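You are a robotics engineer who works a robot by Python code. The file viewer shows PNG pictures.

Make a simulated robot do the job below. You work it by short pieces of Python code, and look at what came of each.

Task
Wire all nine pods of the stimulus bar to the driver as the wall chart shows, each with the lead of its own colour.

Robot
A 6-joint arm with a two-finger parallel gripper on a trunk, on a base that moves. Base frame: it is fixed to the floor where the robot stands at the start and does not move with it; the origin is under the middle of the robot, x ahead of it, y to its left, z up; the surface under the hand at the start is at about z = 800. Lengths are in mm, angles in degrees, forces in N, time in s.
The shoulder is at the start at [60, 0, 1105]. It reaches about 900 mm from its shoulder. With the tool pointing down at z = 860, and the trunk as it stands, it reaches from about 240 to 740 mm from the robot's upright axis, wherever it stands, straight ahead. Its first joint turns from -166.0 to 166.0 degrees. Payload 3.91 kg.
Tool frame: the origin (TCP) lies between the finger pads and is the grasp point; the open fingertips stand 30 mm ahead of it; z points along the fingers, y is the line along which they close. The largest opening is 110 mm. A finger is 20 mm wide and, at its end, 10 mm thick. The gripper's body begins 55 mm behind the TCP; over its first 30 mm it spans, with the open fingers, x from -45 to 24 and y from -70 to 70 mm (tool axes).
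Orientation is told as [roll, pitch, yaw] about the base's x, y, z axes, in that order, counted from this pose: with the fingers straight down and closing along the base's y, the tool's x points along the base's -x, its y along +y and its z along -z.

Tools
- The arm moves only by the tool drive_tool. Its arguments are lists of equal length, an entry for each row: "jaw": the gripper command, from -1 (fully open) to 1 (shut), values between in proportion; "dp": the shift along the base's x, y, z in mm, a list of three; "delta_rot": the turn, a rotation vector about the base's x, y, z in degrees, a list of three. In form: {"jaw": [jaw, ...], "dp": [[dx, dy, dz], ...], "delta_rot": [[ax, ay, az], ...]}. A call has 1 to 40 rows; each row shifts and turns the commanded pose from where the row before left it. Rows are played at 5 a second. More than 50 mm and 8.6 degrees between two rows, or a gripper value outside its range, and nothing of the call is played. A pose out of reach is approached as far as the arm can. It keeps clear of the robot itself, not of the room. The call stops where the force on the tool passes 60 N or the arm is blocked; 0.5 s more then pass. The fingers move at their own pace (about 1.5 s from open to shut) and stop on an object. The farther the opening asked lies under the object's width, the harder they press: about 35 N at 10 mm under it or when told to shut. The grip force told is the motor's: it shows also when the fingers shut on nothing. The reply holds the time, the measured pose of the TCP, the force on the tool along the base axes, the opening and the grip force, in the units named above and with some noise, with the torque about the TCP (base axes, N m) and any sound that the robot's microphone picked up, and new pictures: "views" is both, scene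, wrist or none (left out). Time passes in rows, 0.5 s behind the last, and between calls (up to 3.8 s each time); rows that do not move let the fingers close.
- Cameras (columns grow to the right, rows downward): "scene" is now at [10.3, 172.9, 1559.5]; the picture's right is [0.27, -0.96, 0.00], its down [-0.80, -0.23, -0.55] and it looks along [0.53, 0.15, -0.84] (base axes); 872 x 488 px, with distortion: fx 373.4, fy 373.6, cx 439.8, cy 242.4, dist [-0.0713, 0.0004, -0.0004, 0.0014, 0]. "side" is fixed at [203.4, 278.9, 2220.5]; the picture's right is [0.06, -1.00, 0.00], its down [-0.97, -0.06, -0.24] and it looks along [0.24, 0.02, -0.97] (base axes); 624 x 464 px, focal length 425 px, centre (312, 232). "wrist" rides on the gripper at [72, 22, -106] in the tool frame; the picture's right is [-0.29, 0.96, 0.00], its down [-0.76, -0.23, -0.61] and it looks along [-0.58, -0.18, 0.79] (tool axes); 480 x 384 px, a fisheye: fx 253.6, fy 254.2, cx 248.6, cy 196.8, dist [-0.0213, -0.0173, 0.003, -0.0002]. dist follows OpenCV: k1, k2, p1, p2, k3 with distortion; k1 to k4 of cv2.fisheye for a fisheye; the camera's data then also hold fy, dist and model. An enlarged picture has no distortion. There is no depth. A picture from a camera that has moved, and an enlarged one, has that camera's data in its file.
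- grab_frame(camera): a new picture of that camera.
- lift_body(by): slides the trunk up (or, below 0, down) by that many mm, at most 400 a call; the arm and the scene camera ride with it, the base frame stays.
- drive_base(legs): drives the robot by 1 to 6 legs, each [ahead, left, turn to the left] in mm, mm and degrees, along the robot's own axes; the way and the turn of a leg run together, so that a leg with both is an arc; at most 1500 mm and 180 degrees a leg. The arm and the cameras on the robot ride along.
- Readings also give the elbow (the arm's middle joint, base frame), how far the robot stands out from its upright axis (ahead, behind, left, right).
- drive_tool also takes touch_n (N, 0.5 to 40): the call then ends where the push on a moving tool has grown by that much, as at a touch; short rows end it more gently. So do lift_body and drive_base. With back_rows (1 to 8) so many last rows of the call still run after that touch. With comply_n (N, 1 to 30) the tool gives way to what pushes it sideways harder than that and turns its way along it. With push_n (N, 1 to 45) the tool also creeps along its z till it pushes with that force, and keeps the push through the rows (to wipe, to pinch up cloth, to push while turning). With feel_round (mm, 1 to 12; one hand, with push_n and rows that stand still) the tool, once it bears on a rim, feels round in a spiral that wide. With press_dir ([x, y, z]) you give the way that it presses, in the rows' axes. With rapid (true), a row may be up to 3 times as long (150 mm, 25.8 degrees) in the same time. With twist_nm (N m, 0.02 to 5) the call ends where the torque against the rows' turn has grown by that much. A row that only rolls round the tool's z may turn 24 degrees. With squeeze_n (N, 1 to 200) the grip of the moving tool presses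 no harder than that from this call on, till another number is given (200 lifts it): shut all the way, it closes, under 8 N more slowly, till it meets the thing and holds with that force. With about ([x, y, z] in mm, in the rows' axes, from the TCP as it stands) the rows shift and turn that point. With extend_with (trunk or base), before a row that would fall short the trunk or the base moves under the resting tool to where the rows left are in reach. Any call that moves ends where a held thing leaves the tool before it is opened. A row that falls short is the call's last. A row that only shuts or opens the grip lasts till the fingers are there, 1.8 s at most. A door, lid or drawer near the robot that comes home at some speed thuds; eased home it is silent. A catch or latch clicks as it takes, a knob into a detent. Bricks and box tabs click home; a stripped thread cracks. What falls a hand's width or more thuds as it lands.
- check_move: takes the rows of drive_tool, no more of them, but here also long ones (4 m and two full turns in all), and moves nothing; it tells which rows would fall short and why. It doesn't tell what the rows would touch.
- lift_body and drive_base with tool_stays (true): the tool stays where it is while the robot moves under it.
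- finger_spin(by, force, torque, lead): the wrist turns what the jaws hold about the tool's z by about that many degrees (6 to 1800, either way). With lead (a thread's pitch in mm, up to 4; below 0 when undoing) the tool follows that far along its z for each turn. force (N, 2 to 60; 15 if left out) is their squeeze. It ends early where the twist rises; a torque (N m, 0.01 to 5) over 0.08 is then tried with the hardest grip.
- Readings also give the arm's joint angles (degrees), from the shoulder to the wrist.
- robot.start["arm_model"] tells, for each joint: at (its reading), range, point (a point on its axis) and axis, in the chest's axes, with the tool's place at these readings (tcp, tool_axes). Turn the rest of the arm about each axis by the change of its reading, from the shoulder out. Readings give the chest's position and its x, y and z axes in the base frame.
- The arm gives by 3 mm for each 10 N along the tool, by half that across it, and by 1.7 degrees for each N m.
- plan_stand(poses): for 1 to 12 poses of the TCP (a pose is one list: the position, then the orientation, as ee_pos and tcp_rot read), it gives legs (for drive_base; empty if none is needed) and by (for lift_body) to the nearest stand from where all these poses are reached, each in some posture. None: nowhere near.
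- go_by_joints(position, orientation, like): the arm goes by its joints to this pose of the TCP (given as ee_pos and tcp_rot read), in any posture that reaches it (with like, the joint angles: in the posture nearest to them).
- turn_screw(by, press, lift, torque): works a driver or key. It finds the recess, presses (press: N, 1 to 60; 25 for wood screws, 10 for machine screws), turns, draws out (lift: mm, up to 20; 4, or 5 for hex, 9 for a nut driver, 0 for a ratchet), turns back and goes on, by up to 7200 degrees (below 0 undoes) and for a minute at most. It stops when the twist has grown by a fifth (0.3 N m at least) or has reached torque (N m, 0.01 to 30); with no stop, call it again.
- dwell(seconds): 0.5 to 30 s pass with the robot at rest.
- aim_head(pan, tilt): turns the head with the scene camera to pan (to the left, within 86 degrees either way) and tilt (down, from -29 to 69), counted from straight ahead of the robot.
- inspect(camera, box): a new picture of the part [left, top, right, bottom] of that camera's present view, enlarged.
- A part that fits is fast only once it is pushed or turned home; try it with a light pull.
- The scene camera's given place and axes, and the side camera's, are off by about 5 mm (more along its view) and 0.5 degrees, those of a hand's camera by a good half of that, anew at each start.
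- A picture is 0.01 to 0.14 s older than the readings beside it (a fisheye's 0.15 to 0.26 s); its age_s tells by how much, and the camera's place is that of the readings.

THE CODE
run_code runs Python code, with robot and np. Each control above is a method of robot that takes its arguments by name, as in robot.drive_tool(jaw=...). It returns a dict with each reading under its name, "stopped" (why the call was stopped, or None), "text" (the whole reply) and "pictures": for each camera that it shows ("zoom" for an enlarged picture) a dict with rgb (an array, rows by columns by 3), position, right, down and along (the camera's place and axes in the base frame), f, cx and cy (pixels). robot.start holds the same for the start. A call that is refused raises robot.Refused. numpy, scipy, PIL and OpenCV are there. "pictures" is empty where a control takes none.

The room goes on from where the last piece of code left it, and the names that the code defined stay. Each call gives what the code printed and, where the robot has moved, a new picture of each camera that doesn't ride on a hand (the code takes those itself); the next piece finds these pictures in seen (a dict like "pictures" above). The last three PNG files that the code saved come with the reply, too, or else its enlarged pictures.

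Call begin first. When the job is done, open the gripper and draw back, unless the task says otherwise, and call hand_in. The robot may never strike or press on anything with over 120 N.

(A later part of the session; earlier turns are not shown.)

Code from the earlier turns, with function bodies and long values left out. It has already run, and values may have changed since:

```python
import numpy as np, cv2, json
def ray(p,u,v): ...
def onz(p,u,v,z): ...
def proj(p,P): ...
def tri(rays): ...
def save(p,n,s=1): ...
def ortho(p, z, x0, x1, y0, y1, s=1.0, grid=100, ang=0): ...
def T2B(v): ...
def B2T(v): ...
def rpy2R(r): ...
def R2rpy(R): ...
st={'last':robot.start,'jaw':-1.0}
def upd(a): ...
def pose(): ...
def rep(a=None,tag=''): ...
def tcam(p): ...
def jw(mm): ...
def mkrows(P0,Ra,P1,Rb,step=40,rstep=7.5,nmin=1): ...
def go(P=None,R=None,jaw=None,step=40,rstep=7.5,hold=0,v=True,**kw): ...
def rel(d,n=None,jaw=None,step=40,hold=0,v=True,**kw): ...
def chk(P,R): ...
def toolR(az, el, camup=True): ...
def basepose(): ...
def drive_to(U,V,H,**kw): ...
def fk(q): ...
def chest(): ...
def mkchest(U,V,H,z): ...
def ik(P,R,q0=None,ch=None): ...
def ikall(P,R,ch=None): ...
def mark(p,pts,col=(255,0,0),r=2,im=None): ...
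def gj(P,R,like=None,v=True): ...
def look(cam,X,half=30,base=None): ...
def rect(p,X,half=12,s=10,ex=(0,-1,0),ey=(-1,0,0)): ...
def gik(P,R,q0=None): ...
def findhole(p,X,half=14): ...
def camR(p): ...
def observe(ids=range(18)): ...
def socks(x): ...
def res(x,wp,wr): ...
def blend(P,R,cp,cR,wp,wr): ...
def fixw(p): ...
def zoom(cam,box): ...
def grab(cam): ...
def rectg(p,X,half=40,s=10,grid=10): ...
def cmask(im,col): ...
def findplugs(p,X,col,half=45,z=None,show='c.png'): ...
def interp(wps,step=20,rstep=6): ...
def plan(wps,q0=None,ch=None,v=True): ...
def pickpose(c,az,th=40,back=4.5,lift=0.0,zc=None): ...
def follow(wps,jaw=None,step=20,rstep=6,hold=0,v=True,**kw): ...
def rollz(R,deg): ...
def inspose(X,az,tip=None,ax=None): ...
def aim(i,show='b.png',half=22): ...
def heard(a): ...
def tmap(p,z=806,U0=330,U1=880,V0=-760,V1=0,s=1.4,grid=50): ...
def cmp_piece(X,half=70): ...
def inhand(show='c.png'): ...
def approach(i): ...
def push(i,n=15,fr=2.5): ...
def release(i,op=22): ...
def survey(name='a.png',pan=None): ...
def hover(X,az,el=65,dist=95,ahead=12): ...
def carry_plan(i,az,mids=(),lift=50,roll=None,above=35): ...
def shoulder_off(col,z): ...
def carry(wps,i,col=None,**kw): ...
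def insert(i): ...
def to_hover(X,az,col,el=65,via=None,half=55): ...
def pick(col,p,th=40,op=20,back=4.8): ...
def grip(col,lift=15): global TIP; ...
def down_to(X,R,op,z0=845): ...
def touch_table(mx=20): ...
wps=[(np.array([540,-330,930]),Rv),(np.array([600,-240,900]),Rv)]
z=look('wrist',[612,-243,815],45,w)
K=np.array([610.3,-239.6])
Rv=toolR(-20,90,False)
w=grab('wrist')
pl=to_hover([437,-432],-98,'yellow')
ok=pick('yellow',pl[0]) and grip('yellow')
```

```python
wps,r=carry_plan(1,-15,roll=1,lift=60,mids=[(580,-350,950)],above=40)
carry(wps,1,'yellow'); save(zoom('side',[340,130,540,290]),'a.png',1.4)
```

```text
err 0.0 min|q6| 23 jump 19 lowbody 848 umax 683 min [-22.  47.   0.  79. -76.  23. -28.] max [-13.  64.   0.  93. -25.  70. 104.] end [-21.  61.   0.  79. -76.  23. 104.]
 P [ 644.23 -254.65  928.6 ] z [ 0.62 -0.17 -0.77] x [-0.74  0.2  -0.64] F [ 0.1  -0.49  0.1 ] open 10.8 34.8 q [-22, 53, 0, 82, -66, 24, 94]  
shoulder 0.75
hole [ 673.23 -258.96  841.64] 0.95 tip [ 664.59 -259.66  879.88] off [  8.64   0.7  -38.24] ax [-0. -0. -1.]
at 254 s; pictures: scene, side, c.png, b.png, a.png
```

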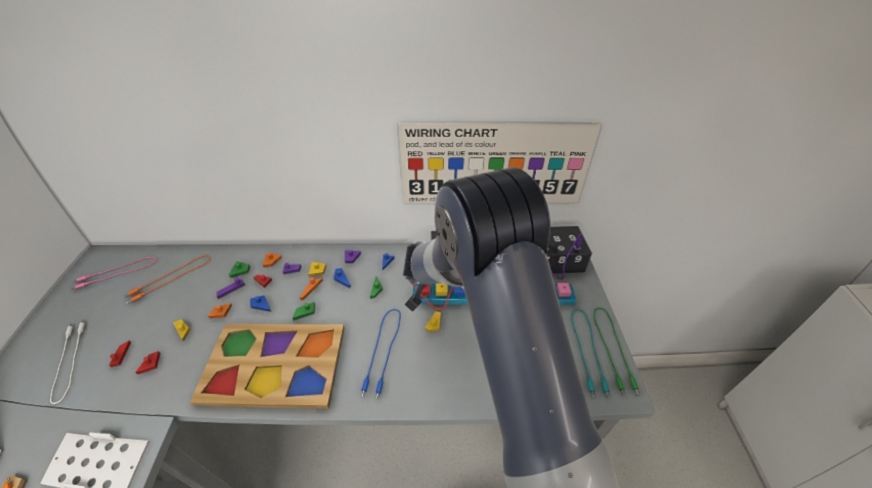

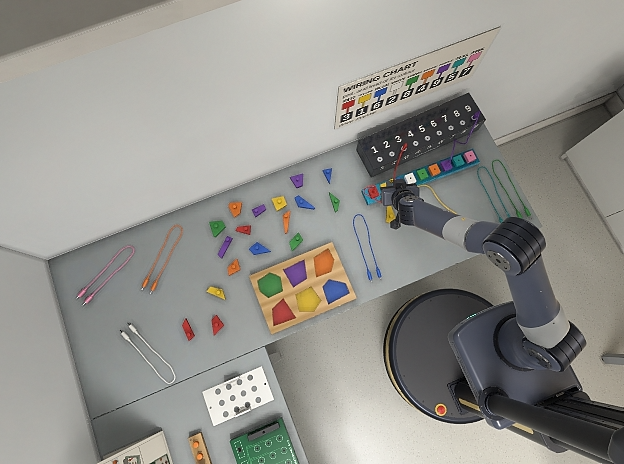

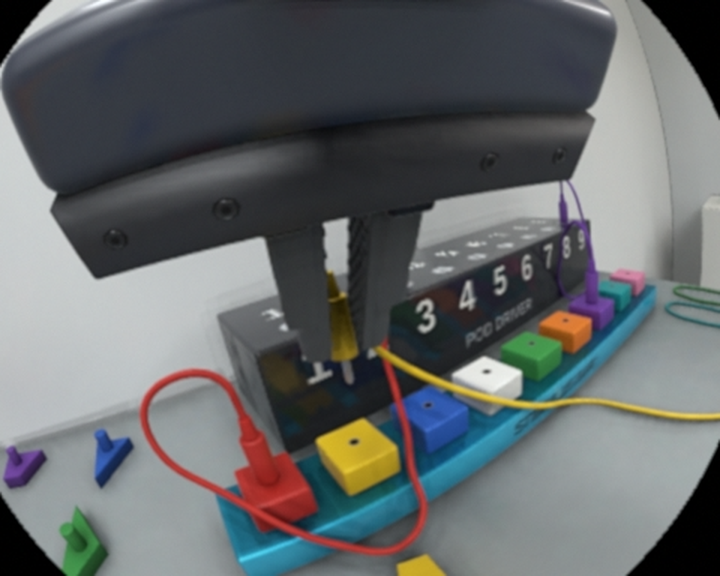

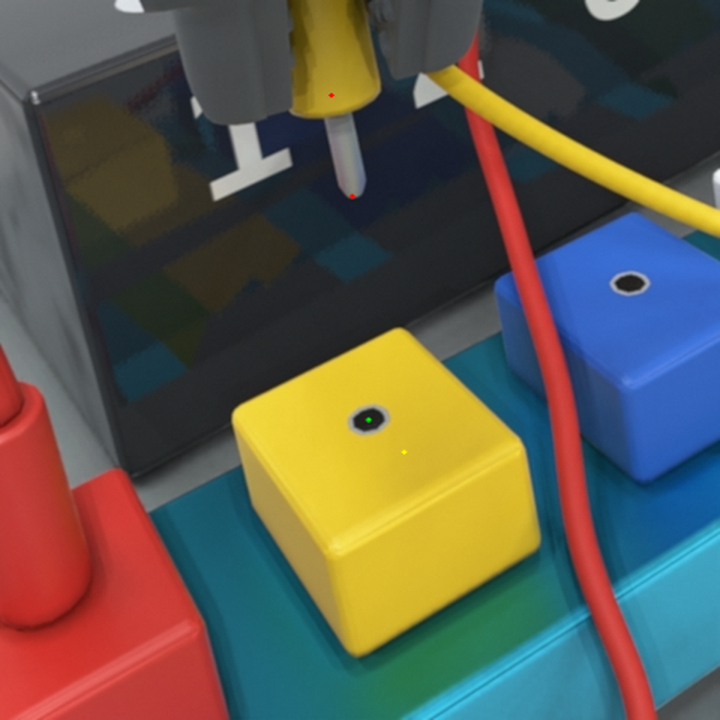

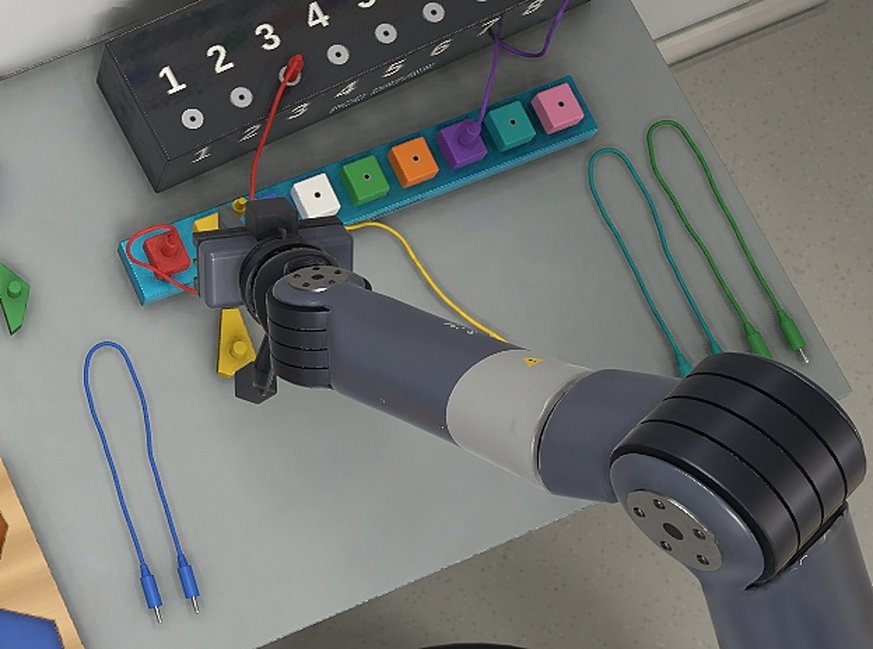

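```python
ok=insert(1)
```

```text
hole [ 673.23 -258.96  841.64] 0.95 tip [ 664.59 -259.66  879.88] off [  8.64   0.7  -38.24] ax [-0. -0. -1.]
hole [ 672.58 -257.65  840.29] 0.95 tip [ 674.23 -257.98  846.78] off [-1.64  0.33 -6.49] ax [-0. -0. -1.]
hole [ 673.33 -257.5   841.42] 0.94 tip [ 672.1  -258.01  843.67] off [ 1.22  0.51 -2.26] ax [-0. -0. -1.]
['mean force: [-1.27, 0.75, 5.87]', 'the tool went since the first touch: [-1.2, 0.0, -6.8]', 'heard: snap'] stopped in row 3: it sank and bears again, or is held from two sides; the commanded pose is now the measured one
depth [-0.59 -0.18 13.89] ax [ 0.04 -0.02 -1.  ] F [-2.0, -0.1, 3.6]
home True
 P [ 621.55 -242.73  911.1 ] z [ 0.65 -0.17 -0.74] x [-0.72  0.18 -0.67] F [ 0.55 -0.48 -0.4 ] open 21.7 0.0 q [-24, 54, 0, 87, -82, 25, 111]  
[]
at 264 s; pictures: scene, side, a.png, b.png, c.png
```

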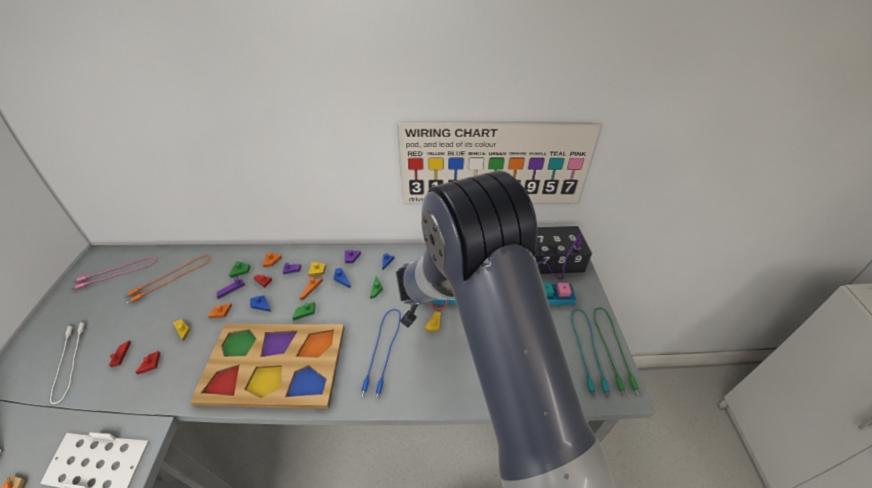

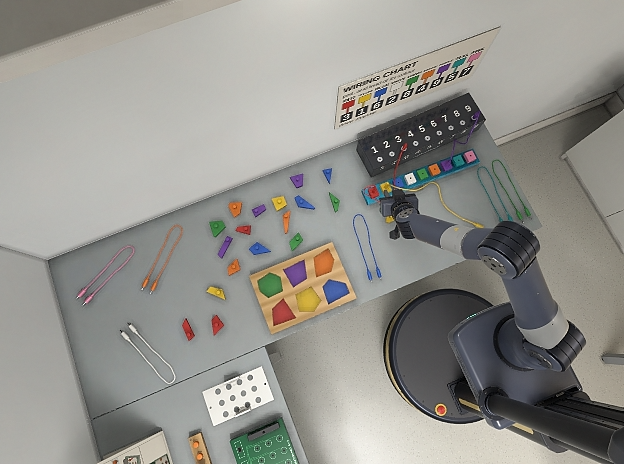

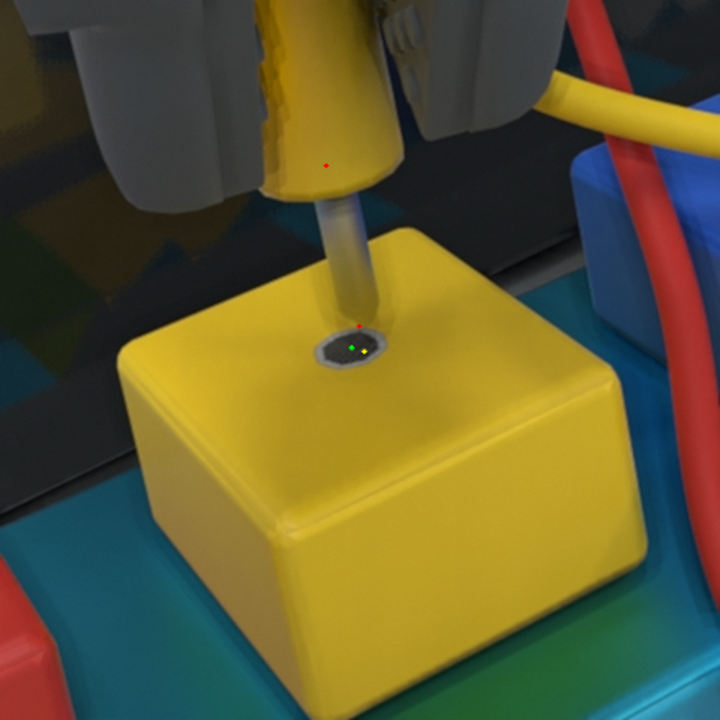

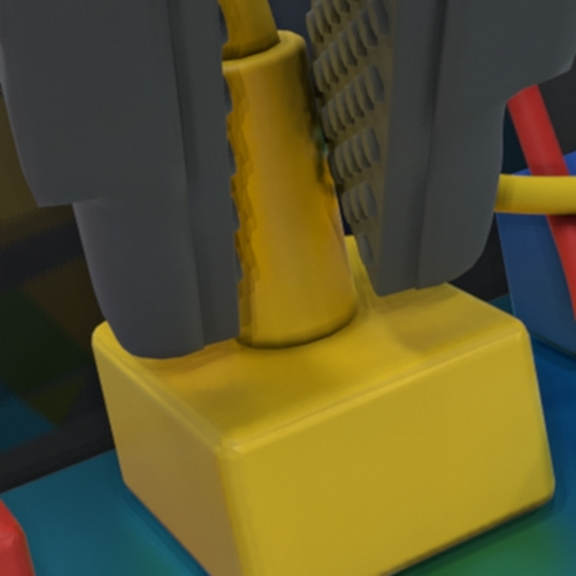

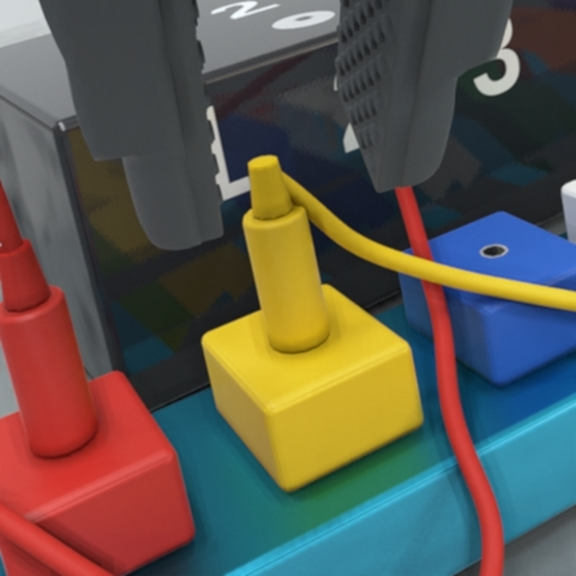

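```python
P,R=pose()
wps=[(P+[-35,0,50],R),(np.array([520,-400,990]),toolR(10,90,False)),(np.array([490,-520,930]),toolR(20,90,False))]
r=plan([pose()]+wps); follow(wps,step=25,hold=2)
w=grab('wrist'); save(w['rgb'][::-1,::-1].copy(),'a.png',1.5)
z=look('wrist',[420,-515,806],70,w); pl=findplugs(z,[420,-515],'yellow',55); survey('b.png')
```

```text
err 0.0 min|q6| 23 jump 26 lowbody 928 umax 653 min [-26.  36.   0.  87. -82.  23. -36.] max [ 16.  54.   0.  96.   0.  55. 111.] end [ 16.  43.   0.  91.   0.  46. -36.]
 P [ 489.18 -520.72  933.  ] z [-0. -0. -1.] x [-0.94 -0.34  0.01] F [-0.41  0.31  0.6 ] open 21.7 0.0 q [16, 43, 0, 91, 0, 46, -36]  
plug [ 432.34 -504.94  806.  ] az -139.3 L 27.3 W 12.4
at 269 s; pictures: scene, side, a.png, c.png, b.png
```

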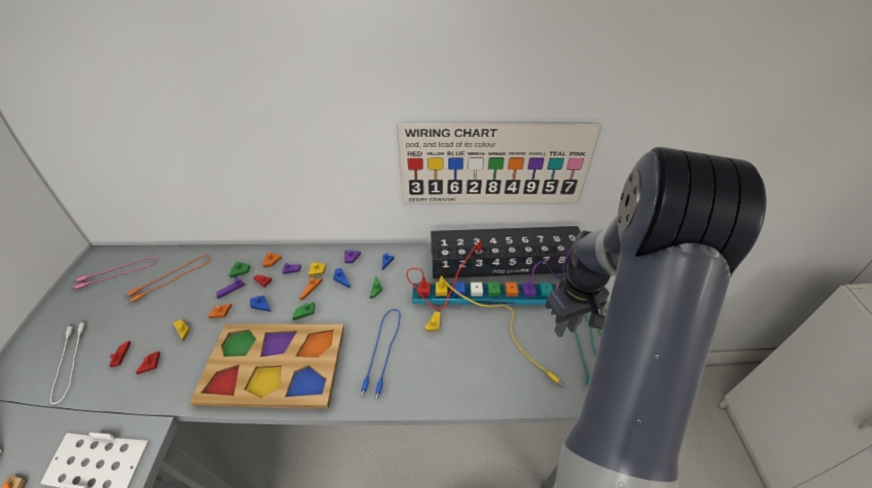

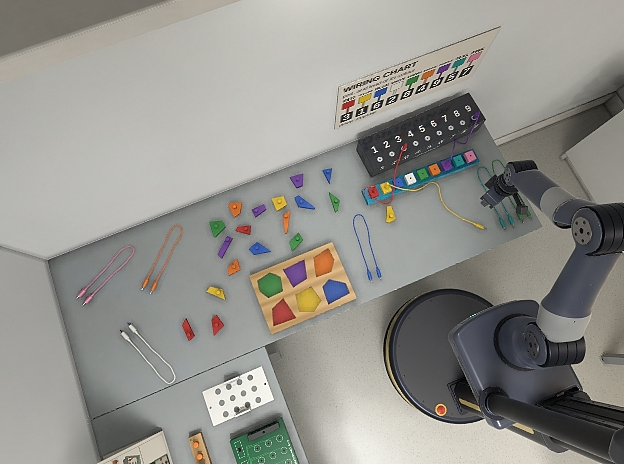

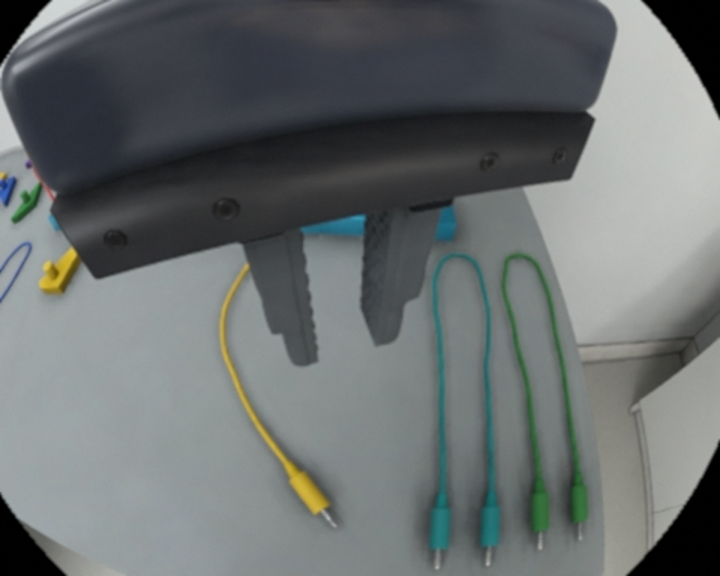

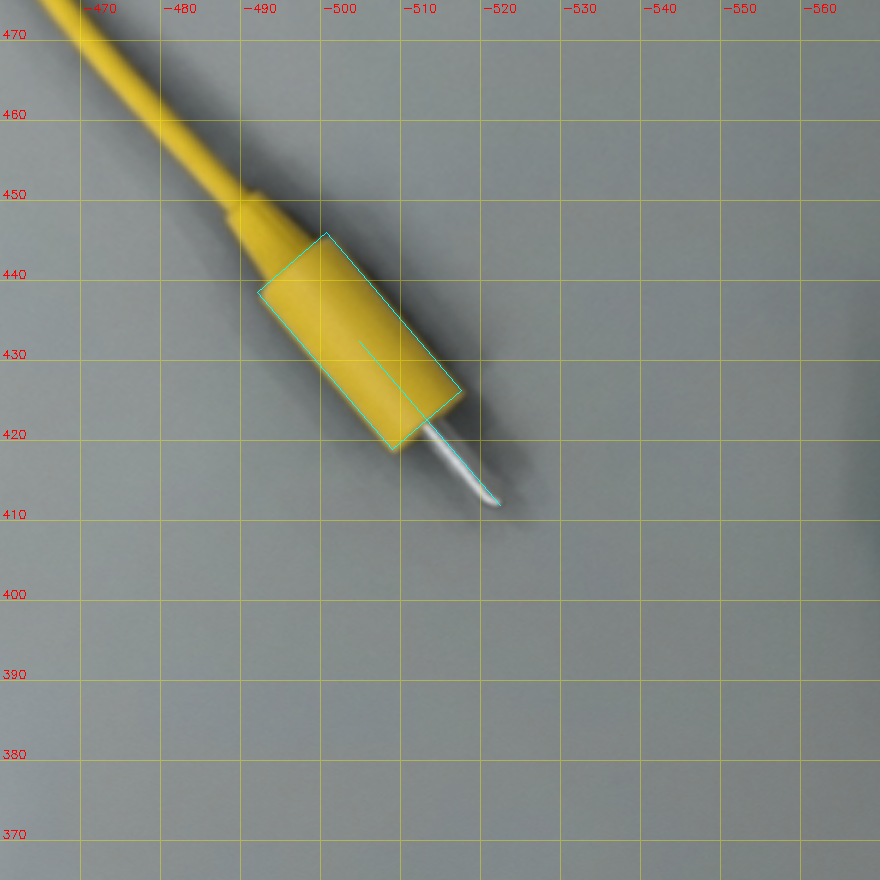

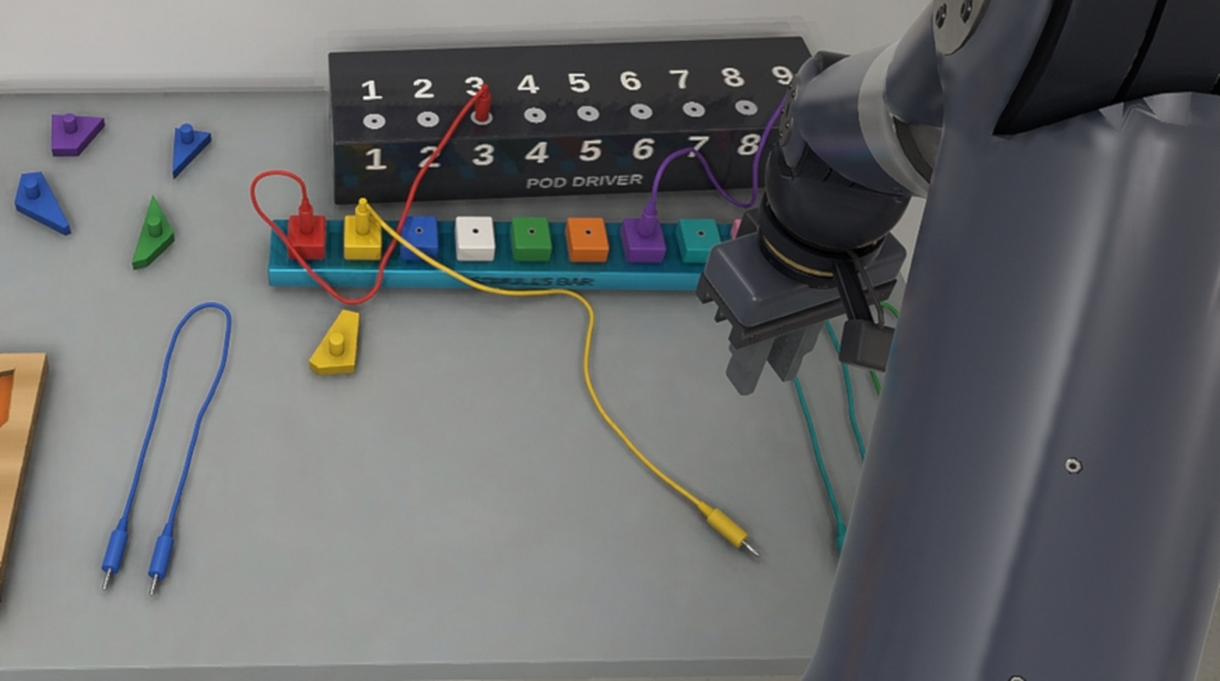

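```python
p=pl[0]
H=hover(p['c'],p['az'],60); follow([H],v=False)
ok=pick('yellow',p) and grip('yellow'); print(ok)
if ok:
    wps,r=carry_plan(9,-10,lift=40,mids=[(560,-400,1020),(670,-290,1140),(715,-195,1070)],above=45)
    if r['err']<1 and r['jump']<30:
        carry(wps,9,'yellow'); save(zoom('side',[340,110,500,250]),'a.png',1.4)
```

```text
err 0.0 min|q6| 68 jump 5 lowbody 848 umax 580 min [ -1.  57.   0.  74. -30.  68. -29.] max [ -0.  69.   0.  80. -21.  82. -23.] end [ -1.  69.   0.  74. -30.  81. -23.]
resid [ -2.67   1.02 -17.05]
corner [ 435.14 -501.7   800.17] True off 2.35
corner [ 433.24 -502.46  799.35] True off 0.65
 P [ 445.87 -491.65  843.6 ] z [-0.58 -0.5  -0.65] x [-0.49 -0.42  0.76] F [ 0.44  0.23 -0.9 ] open 10.1 35.1 q [-1, 69, 0, 75, -30, 80, -23]  
held off 1.15
True
err 0.0 min|q6| 24 jump 9 lowbody 849 umax 771 min [-22.  49.   0.  38. -44.  24. -24.] max [ -1.  69.   0.  77. -10.  87.  62.] end [-16.  64.   0.  61. -44.  24.  62.]
 P [ 732.39 -267.01  970.  ] z [ 0.63 -0.11 -0.77] x [-0.76  0.13 -0.64] F [0.31 0.18 0.4 ] open 10.5 34.9 q [-16, 57, 0, 64, -37, 27, 54]  
shoulder 1.05
hole [ 761.68 -268.58  879.01] 0.95 tip [ 753.46 -271.44  921.56] off [  8.21   2.86 -42.55] ax [-0.01 -0.   -1.  ]
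at 294 s; pictures: scene, side, c.png, b.png, a.png
```

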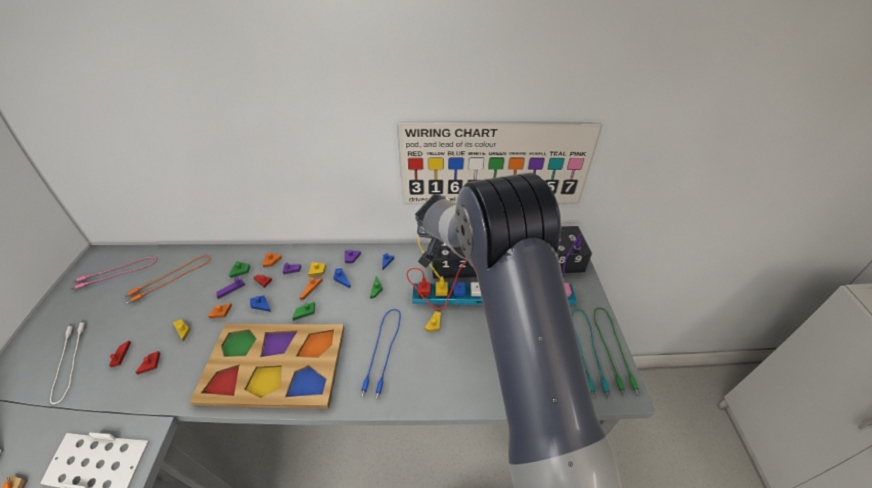

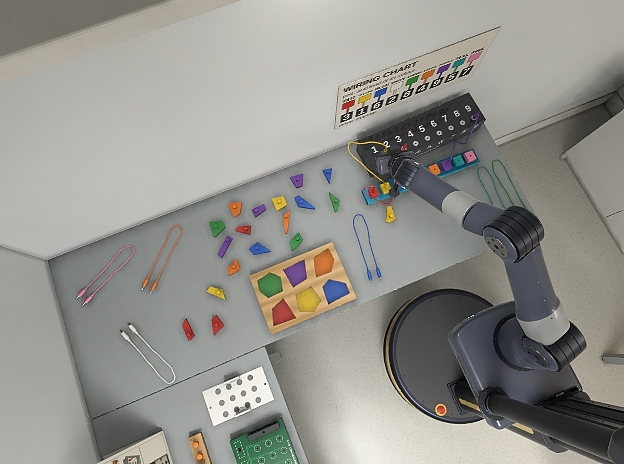

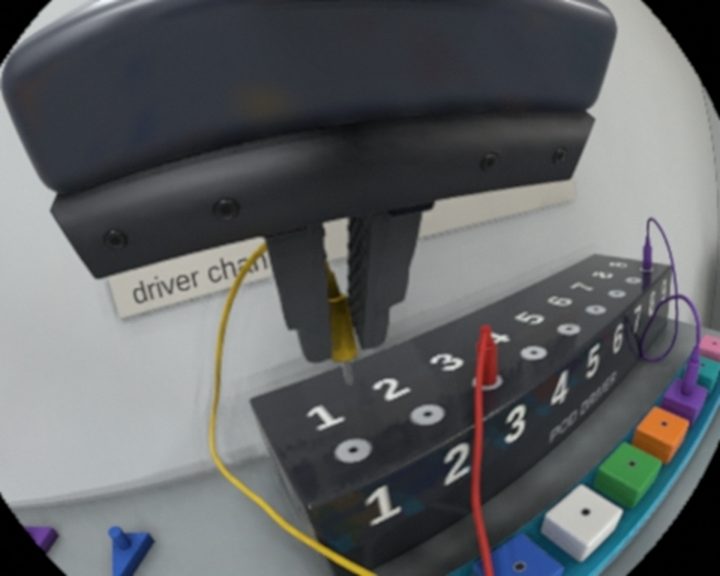

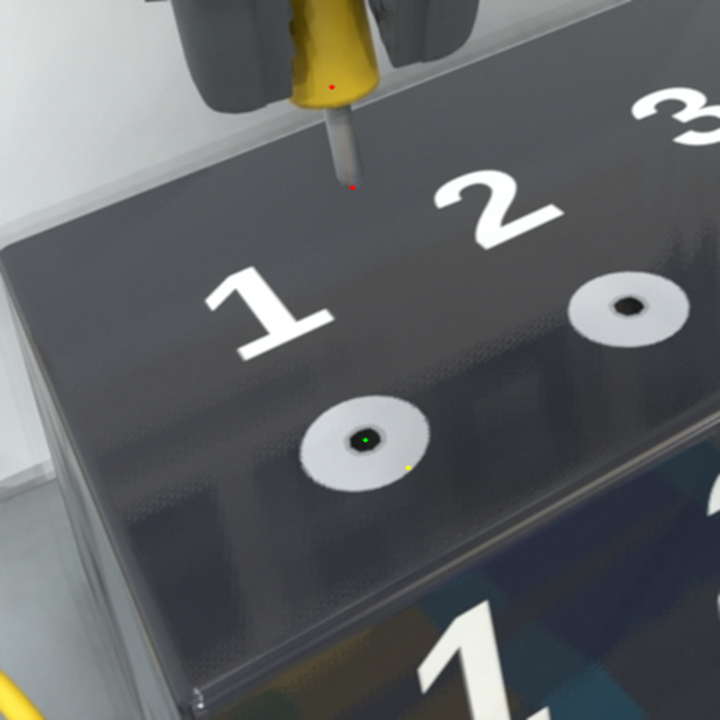

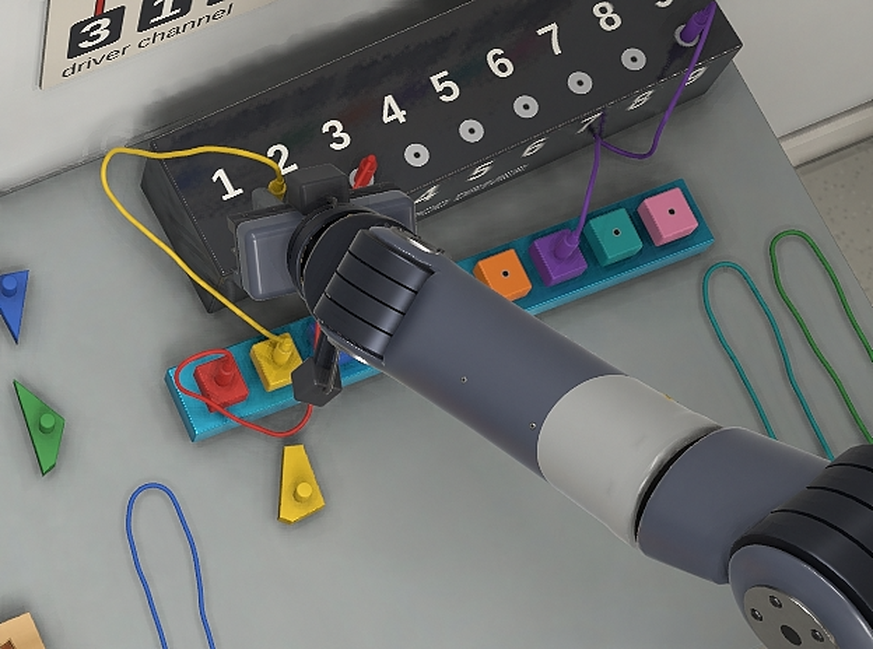

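```python
ok=insert(9)
```

```text
hole [ 761.68 -268.58  879.01] 0.95 tip [ 753.46 -271.44  921.56] off [  8.21   2.86 -42.55] ax [-0.01 -0.   -1.  ]
hole [ 761.82 -268.06  879.23] 0.97 tip [ 761.93 -265.41  887.41] off [-0.1  -2.66 -8.18] ax [-0.01 -0.   -1.  ]
hole [ 762.21 -267.62  879.71] 0.93 tip [ 762.95 -268.54  880.78] off [-0.74  0.92 -1.07] ax [-0.01 -0.   -1.  ]
['mean force: [-1.35, 0.53, 5.74]', 'the tool went since the first touch: [-1.5, -0.6, -6.8]', 'heard: snap'] stopped in row 3: it sank and bears again, or is held from two sides; the commanded pose is now the measured one
depth [-1.04  0.22 13.86] ax [ 0.04 -0.   -1.  ] F [-2.1, 0.1, 3.2]
home True
 P [ 710.09 -258.48  949.4 ] z [ 0.66 -0.11 -0.74] x [-0.73  0.12 -0.67] F [-0.01  0.67 -0.1 ] open 21.7 0.0 q [-18, 56, 0, 71, -53, 22, 71]  
[]
at 304 s; pictures: scene, side, a.png, b.png, c.png
```

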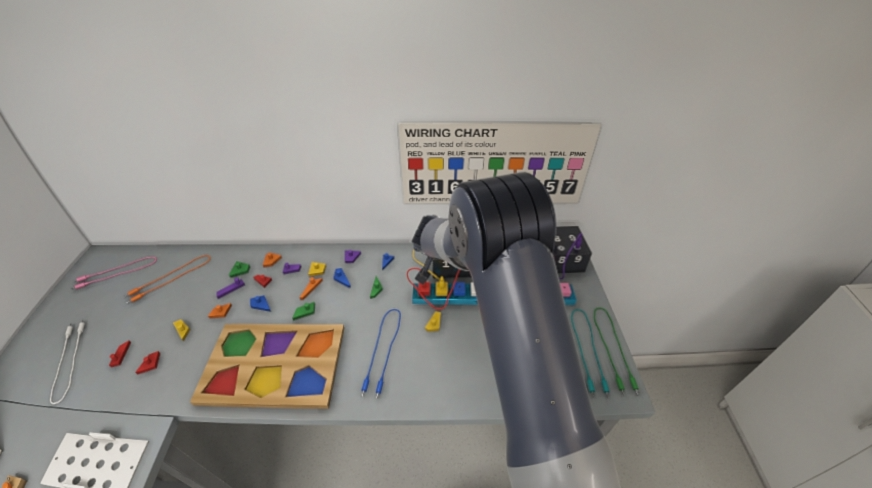

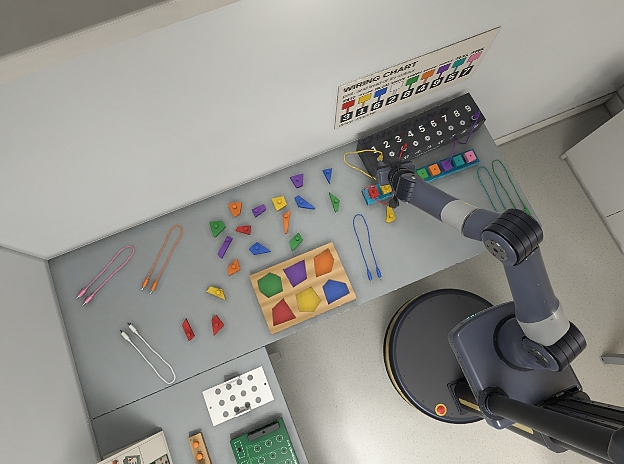

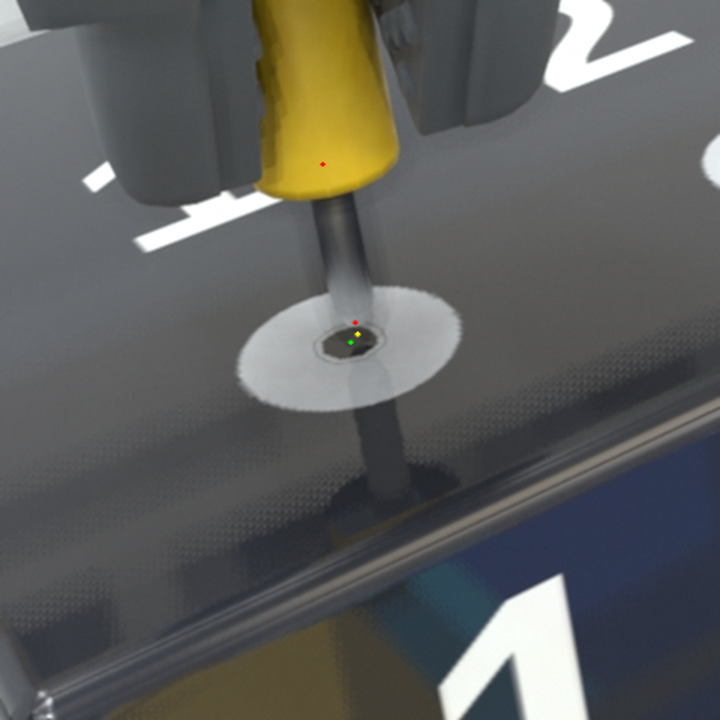

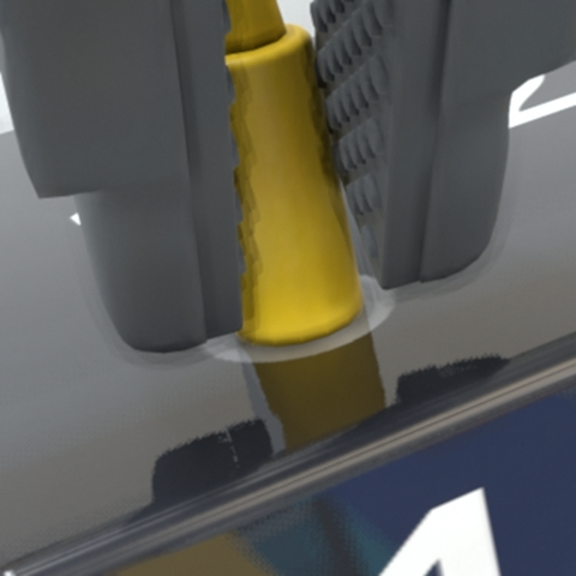

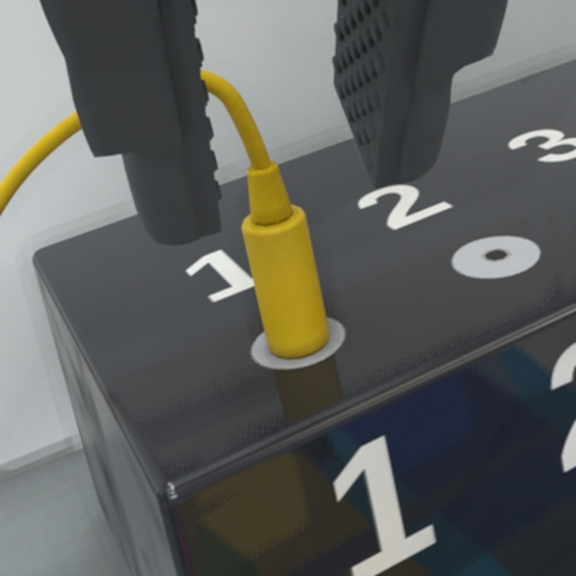

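```python
pl=to_hover([407,-600],180,'teal',via=[(np.array([560,-380,1010]),toolR(0,90,False))])
pl=sorted(pl,key=lambda o:-o['c'][1])
ok=pick('teal',pl[0]) and grip('teal'); print(ok)
for az in(10,20): carry_plan(7,az)
```

```text
err 0.0 min|q6| 22 jump 22 lowbody 931 umax 741 min [-19.  41.   0.  70. -53.  22. -18.] max [22. 58.  0. 80.  0. 80. 71.] end [ 22.  58.   0.  73. -10.  72. -18.]
plug [ 408.58 -583.34  806.  ] az 177.0 L 26.5 W 12.3
plug [ 407.28 -615.05  806.  ] az 177.0 L 27.2 W 12.4
err 0.0 min|q6| 72 jump 6 lowbody 849 umax 548 min [ 20.  58.   0.  61. -13.  72. -18.] max [ 23.  74.   0.  74. -10.  95. -12.] end [ 20.  74.   0.  61. -13.  94. -12.]
resid [ -1.88  -0.53 -13.76]
corner [ 413.21 -583.33  800.47] True off -0.35
 P [ 429.53 -584.45  841.2 ] z [-0.77  0.04 -0.64] x [-0.64  0.03  0.77] F [-0.59  0.62 -0.2 ] open 10.4 35.2 q [20, 74, 0, 60, -13, 94, -12]  
held off -0.65
True
err 0.0 min|q6| 19 jump 26 lowbody 846 umax 679 min [  19.   50.    0.   60.  -13.   19. -107.] max [ 20.  75.   0.  85.  84.  97. -12.] end [  19.   60.    0.   82.   84.   19. -107.]
err 0.0 min|q6| 27 jump 19 lowbody 846 umax 682 min [  19.   51.    0.   60.  -13.   27. -106.] max [ 22.  75.   0.  81.  73.  97. -12.] end [  22.   61.    0.   78.   73.   27. -106.]
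at 317 s; pictures: scene, side, a.png, c.png, b.png
```

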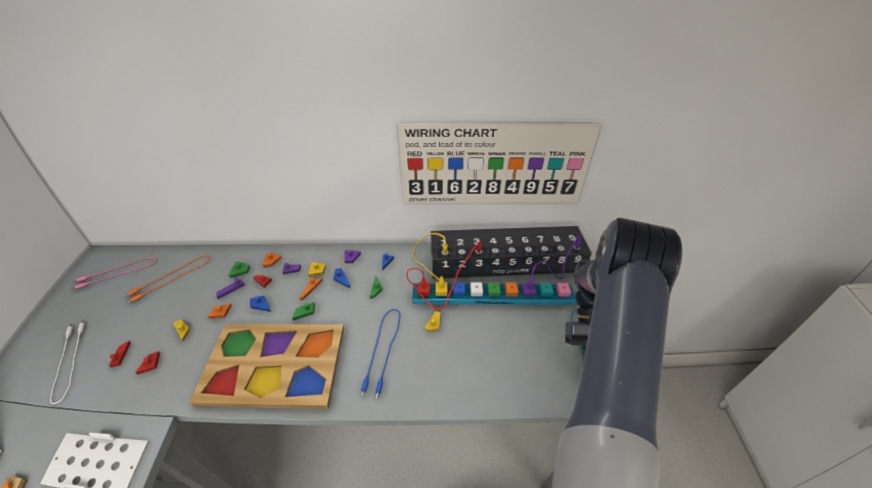

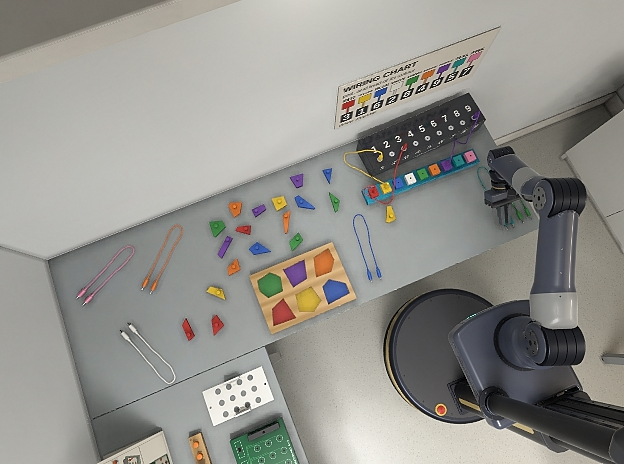

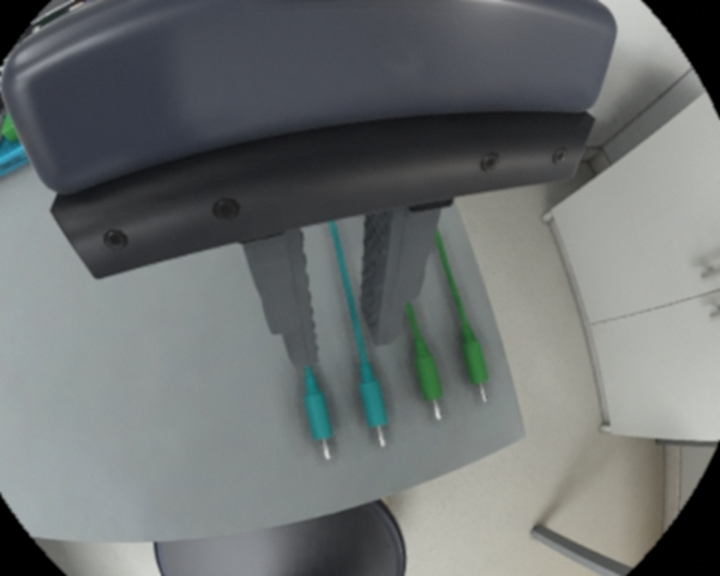

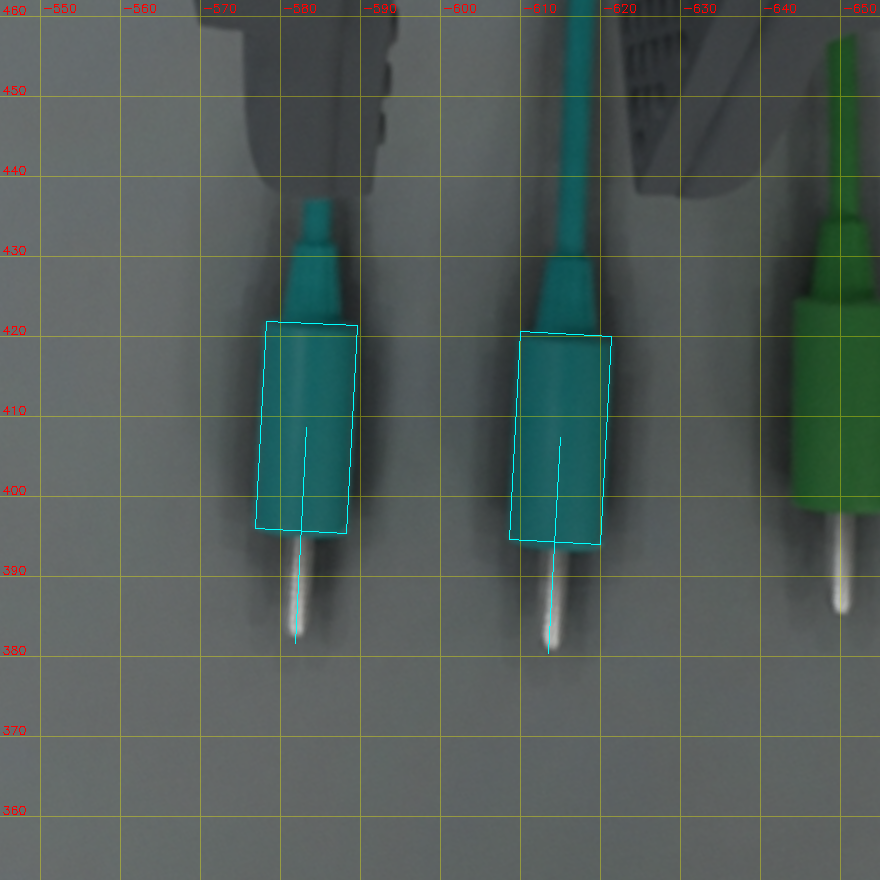

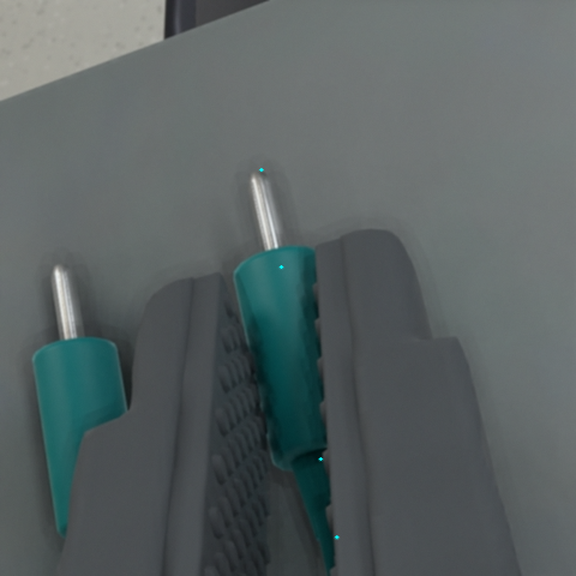

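```python
wps,r=carry_plan(7,15,lift=30,mids=[(470,-500,930),(570,-490,960)])
if r['err']<1 and r['jump']<30: carry(wps,7,'teal'); survey()
```

```text
err 0.0 min|q6| 23 jump 25 lowbody 846 umax 680 min [  13.   44.    0.   60.  -13.   23. -106.] max [ 21.  75.   0.  84.  78.  96. -12.] end [  21.   61.    0.   80.   78.   23. -106.]
 P [ 641.75 -540.21  924.3 ] z [ 0.62  0.16 -0.77] x [-0.74 -0.19 -0.64] F [-0.    0.22  0.2 ] open 10.5 34.9 q [21, 54, 0, 83, 68, 24, -95]  
shoulder -0.65
hole [ 669.2  -533.29  839.95] 0.93 tip [ 662.24 -534.77  876.95] off [  6.96   1.48 -37.  ] ax [-0.  0. -1.]
at 324 s; pictures: scene, side, c.png, b.png, a.png
```

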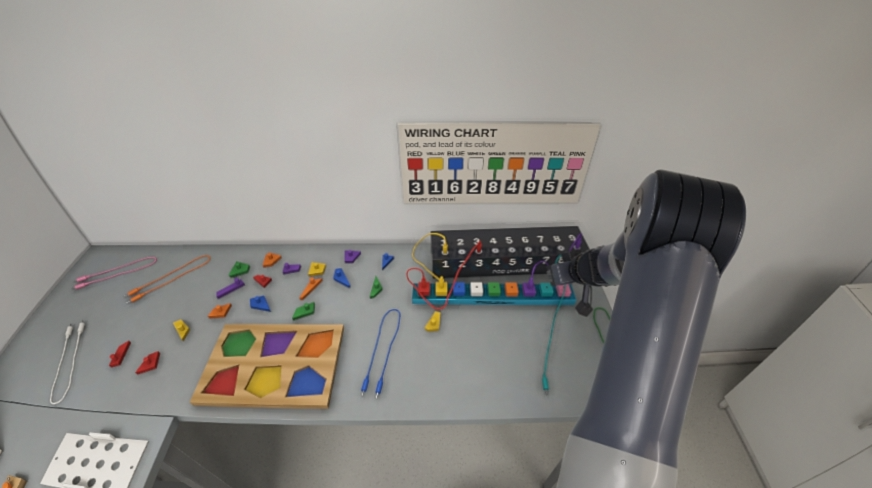

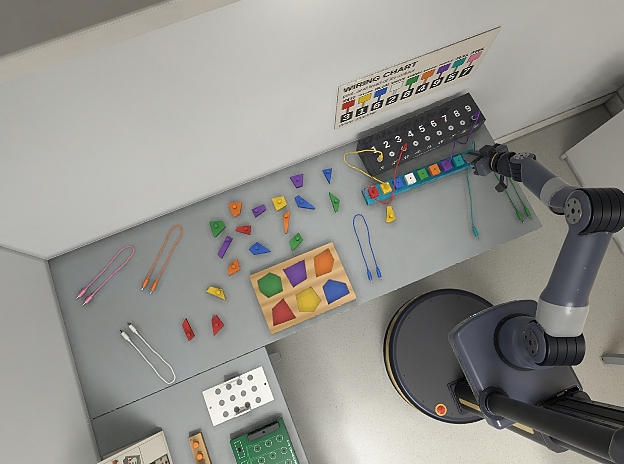

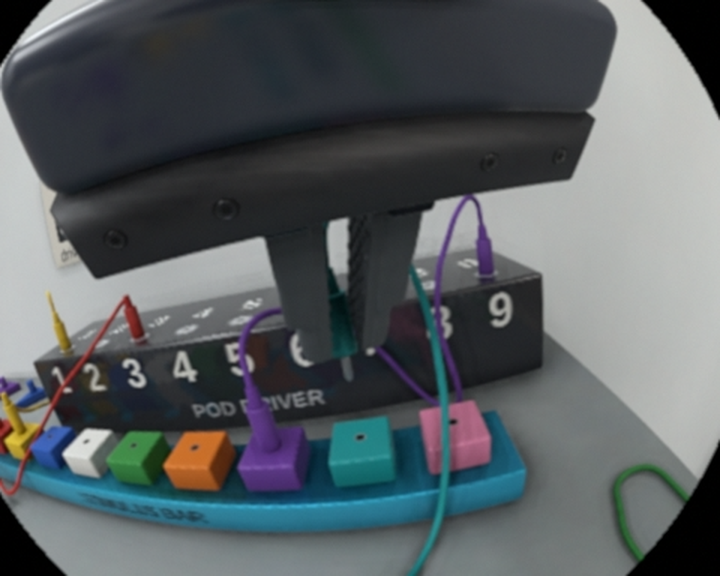

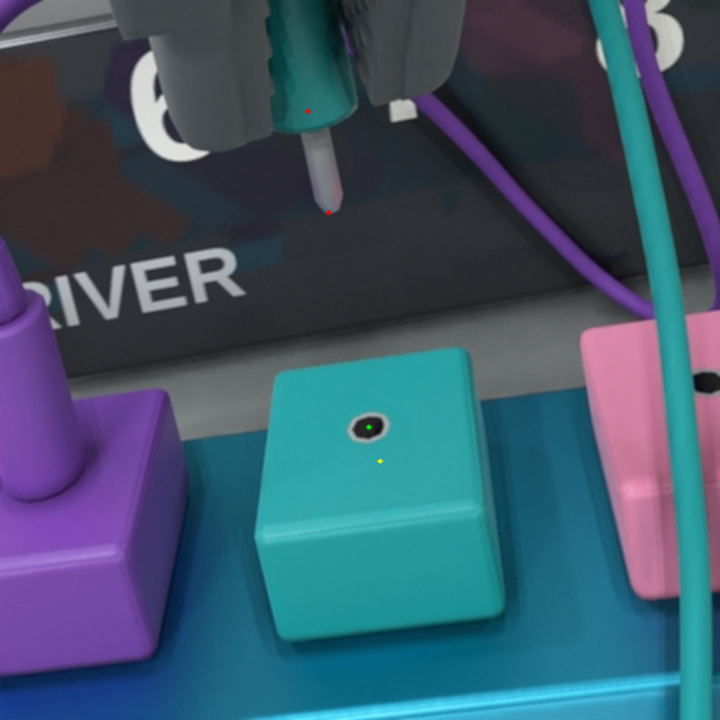

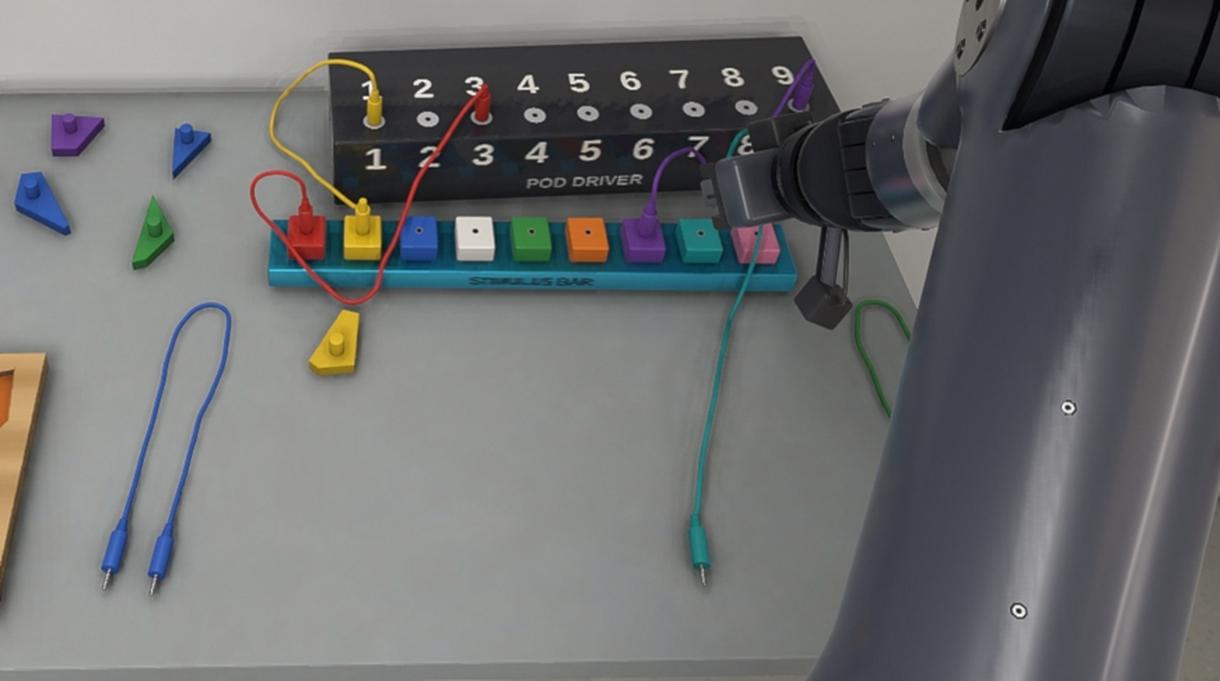

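```python
ok=insert(7)
def side_plug(col,X,half=70):
    z=look('scene',[X[0],X[1],806],half*1.2); return findplugs(z,X,col,half,show=None)
print(side_plug('teal',[415,-478]))
```

```text
hole [ 669.2  -533.29  839.95] 0.93 tip [ 662.24 -534.77  876.95] off [  6.96   1.48 -37.  ] ax [-0.  0. -1.]
hole [ 669.53 -533.68  840.37] 0.95 tip [ 666.97 -533.42  844.07] off [ 2.56 -0.26 -3.7 ] ax [-0.  0. -1.]
hole [ 669.74 -534.14  840.65] 0.94 tip [ 669.78 -534.07  843.28] off [-0.03 -0.07 -2.63] ax [ 0. -0. -1.]
['mean force: [-1.54, -0.77, 5.84]', 'the tool went since the first touch: [-0.7, -0.9, -6.6]', 'heard: snap'] stopped in row 3: it sank and bears again, or is held from two sides; the commanded pose is now the measured one
depth [ 0.58 -0.72 12.69] ax [ 0.04  0.01 -1.  ] F [-1.4, -1.3, 1.6]
home True
 P [ 619.05 -548.77  908.9 ] z [ 0.65  0.18 -0.74] x [-0.72 -0.19 -0.67] F [-0.31 -0.41 -0.7 ] open 21.6 0.0 q [24, 54, 0, 88, 82, 25, -113]  
[]
[]
at 334 s; pictures: scene, side, a.png, b.png, c.png
```

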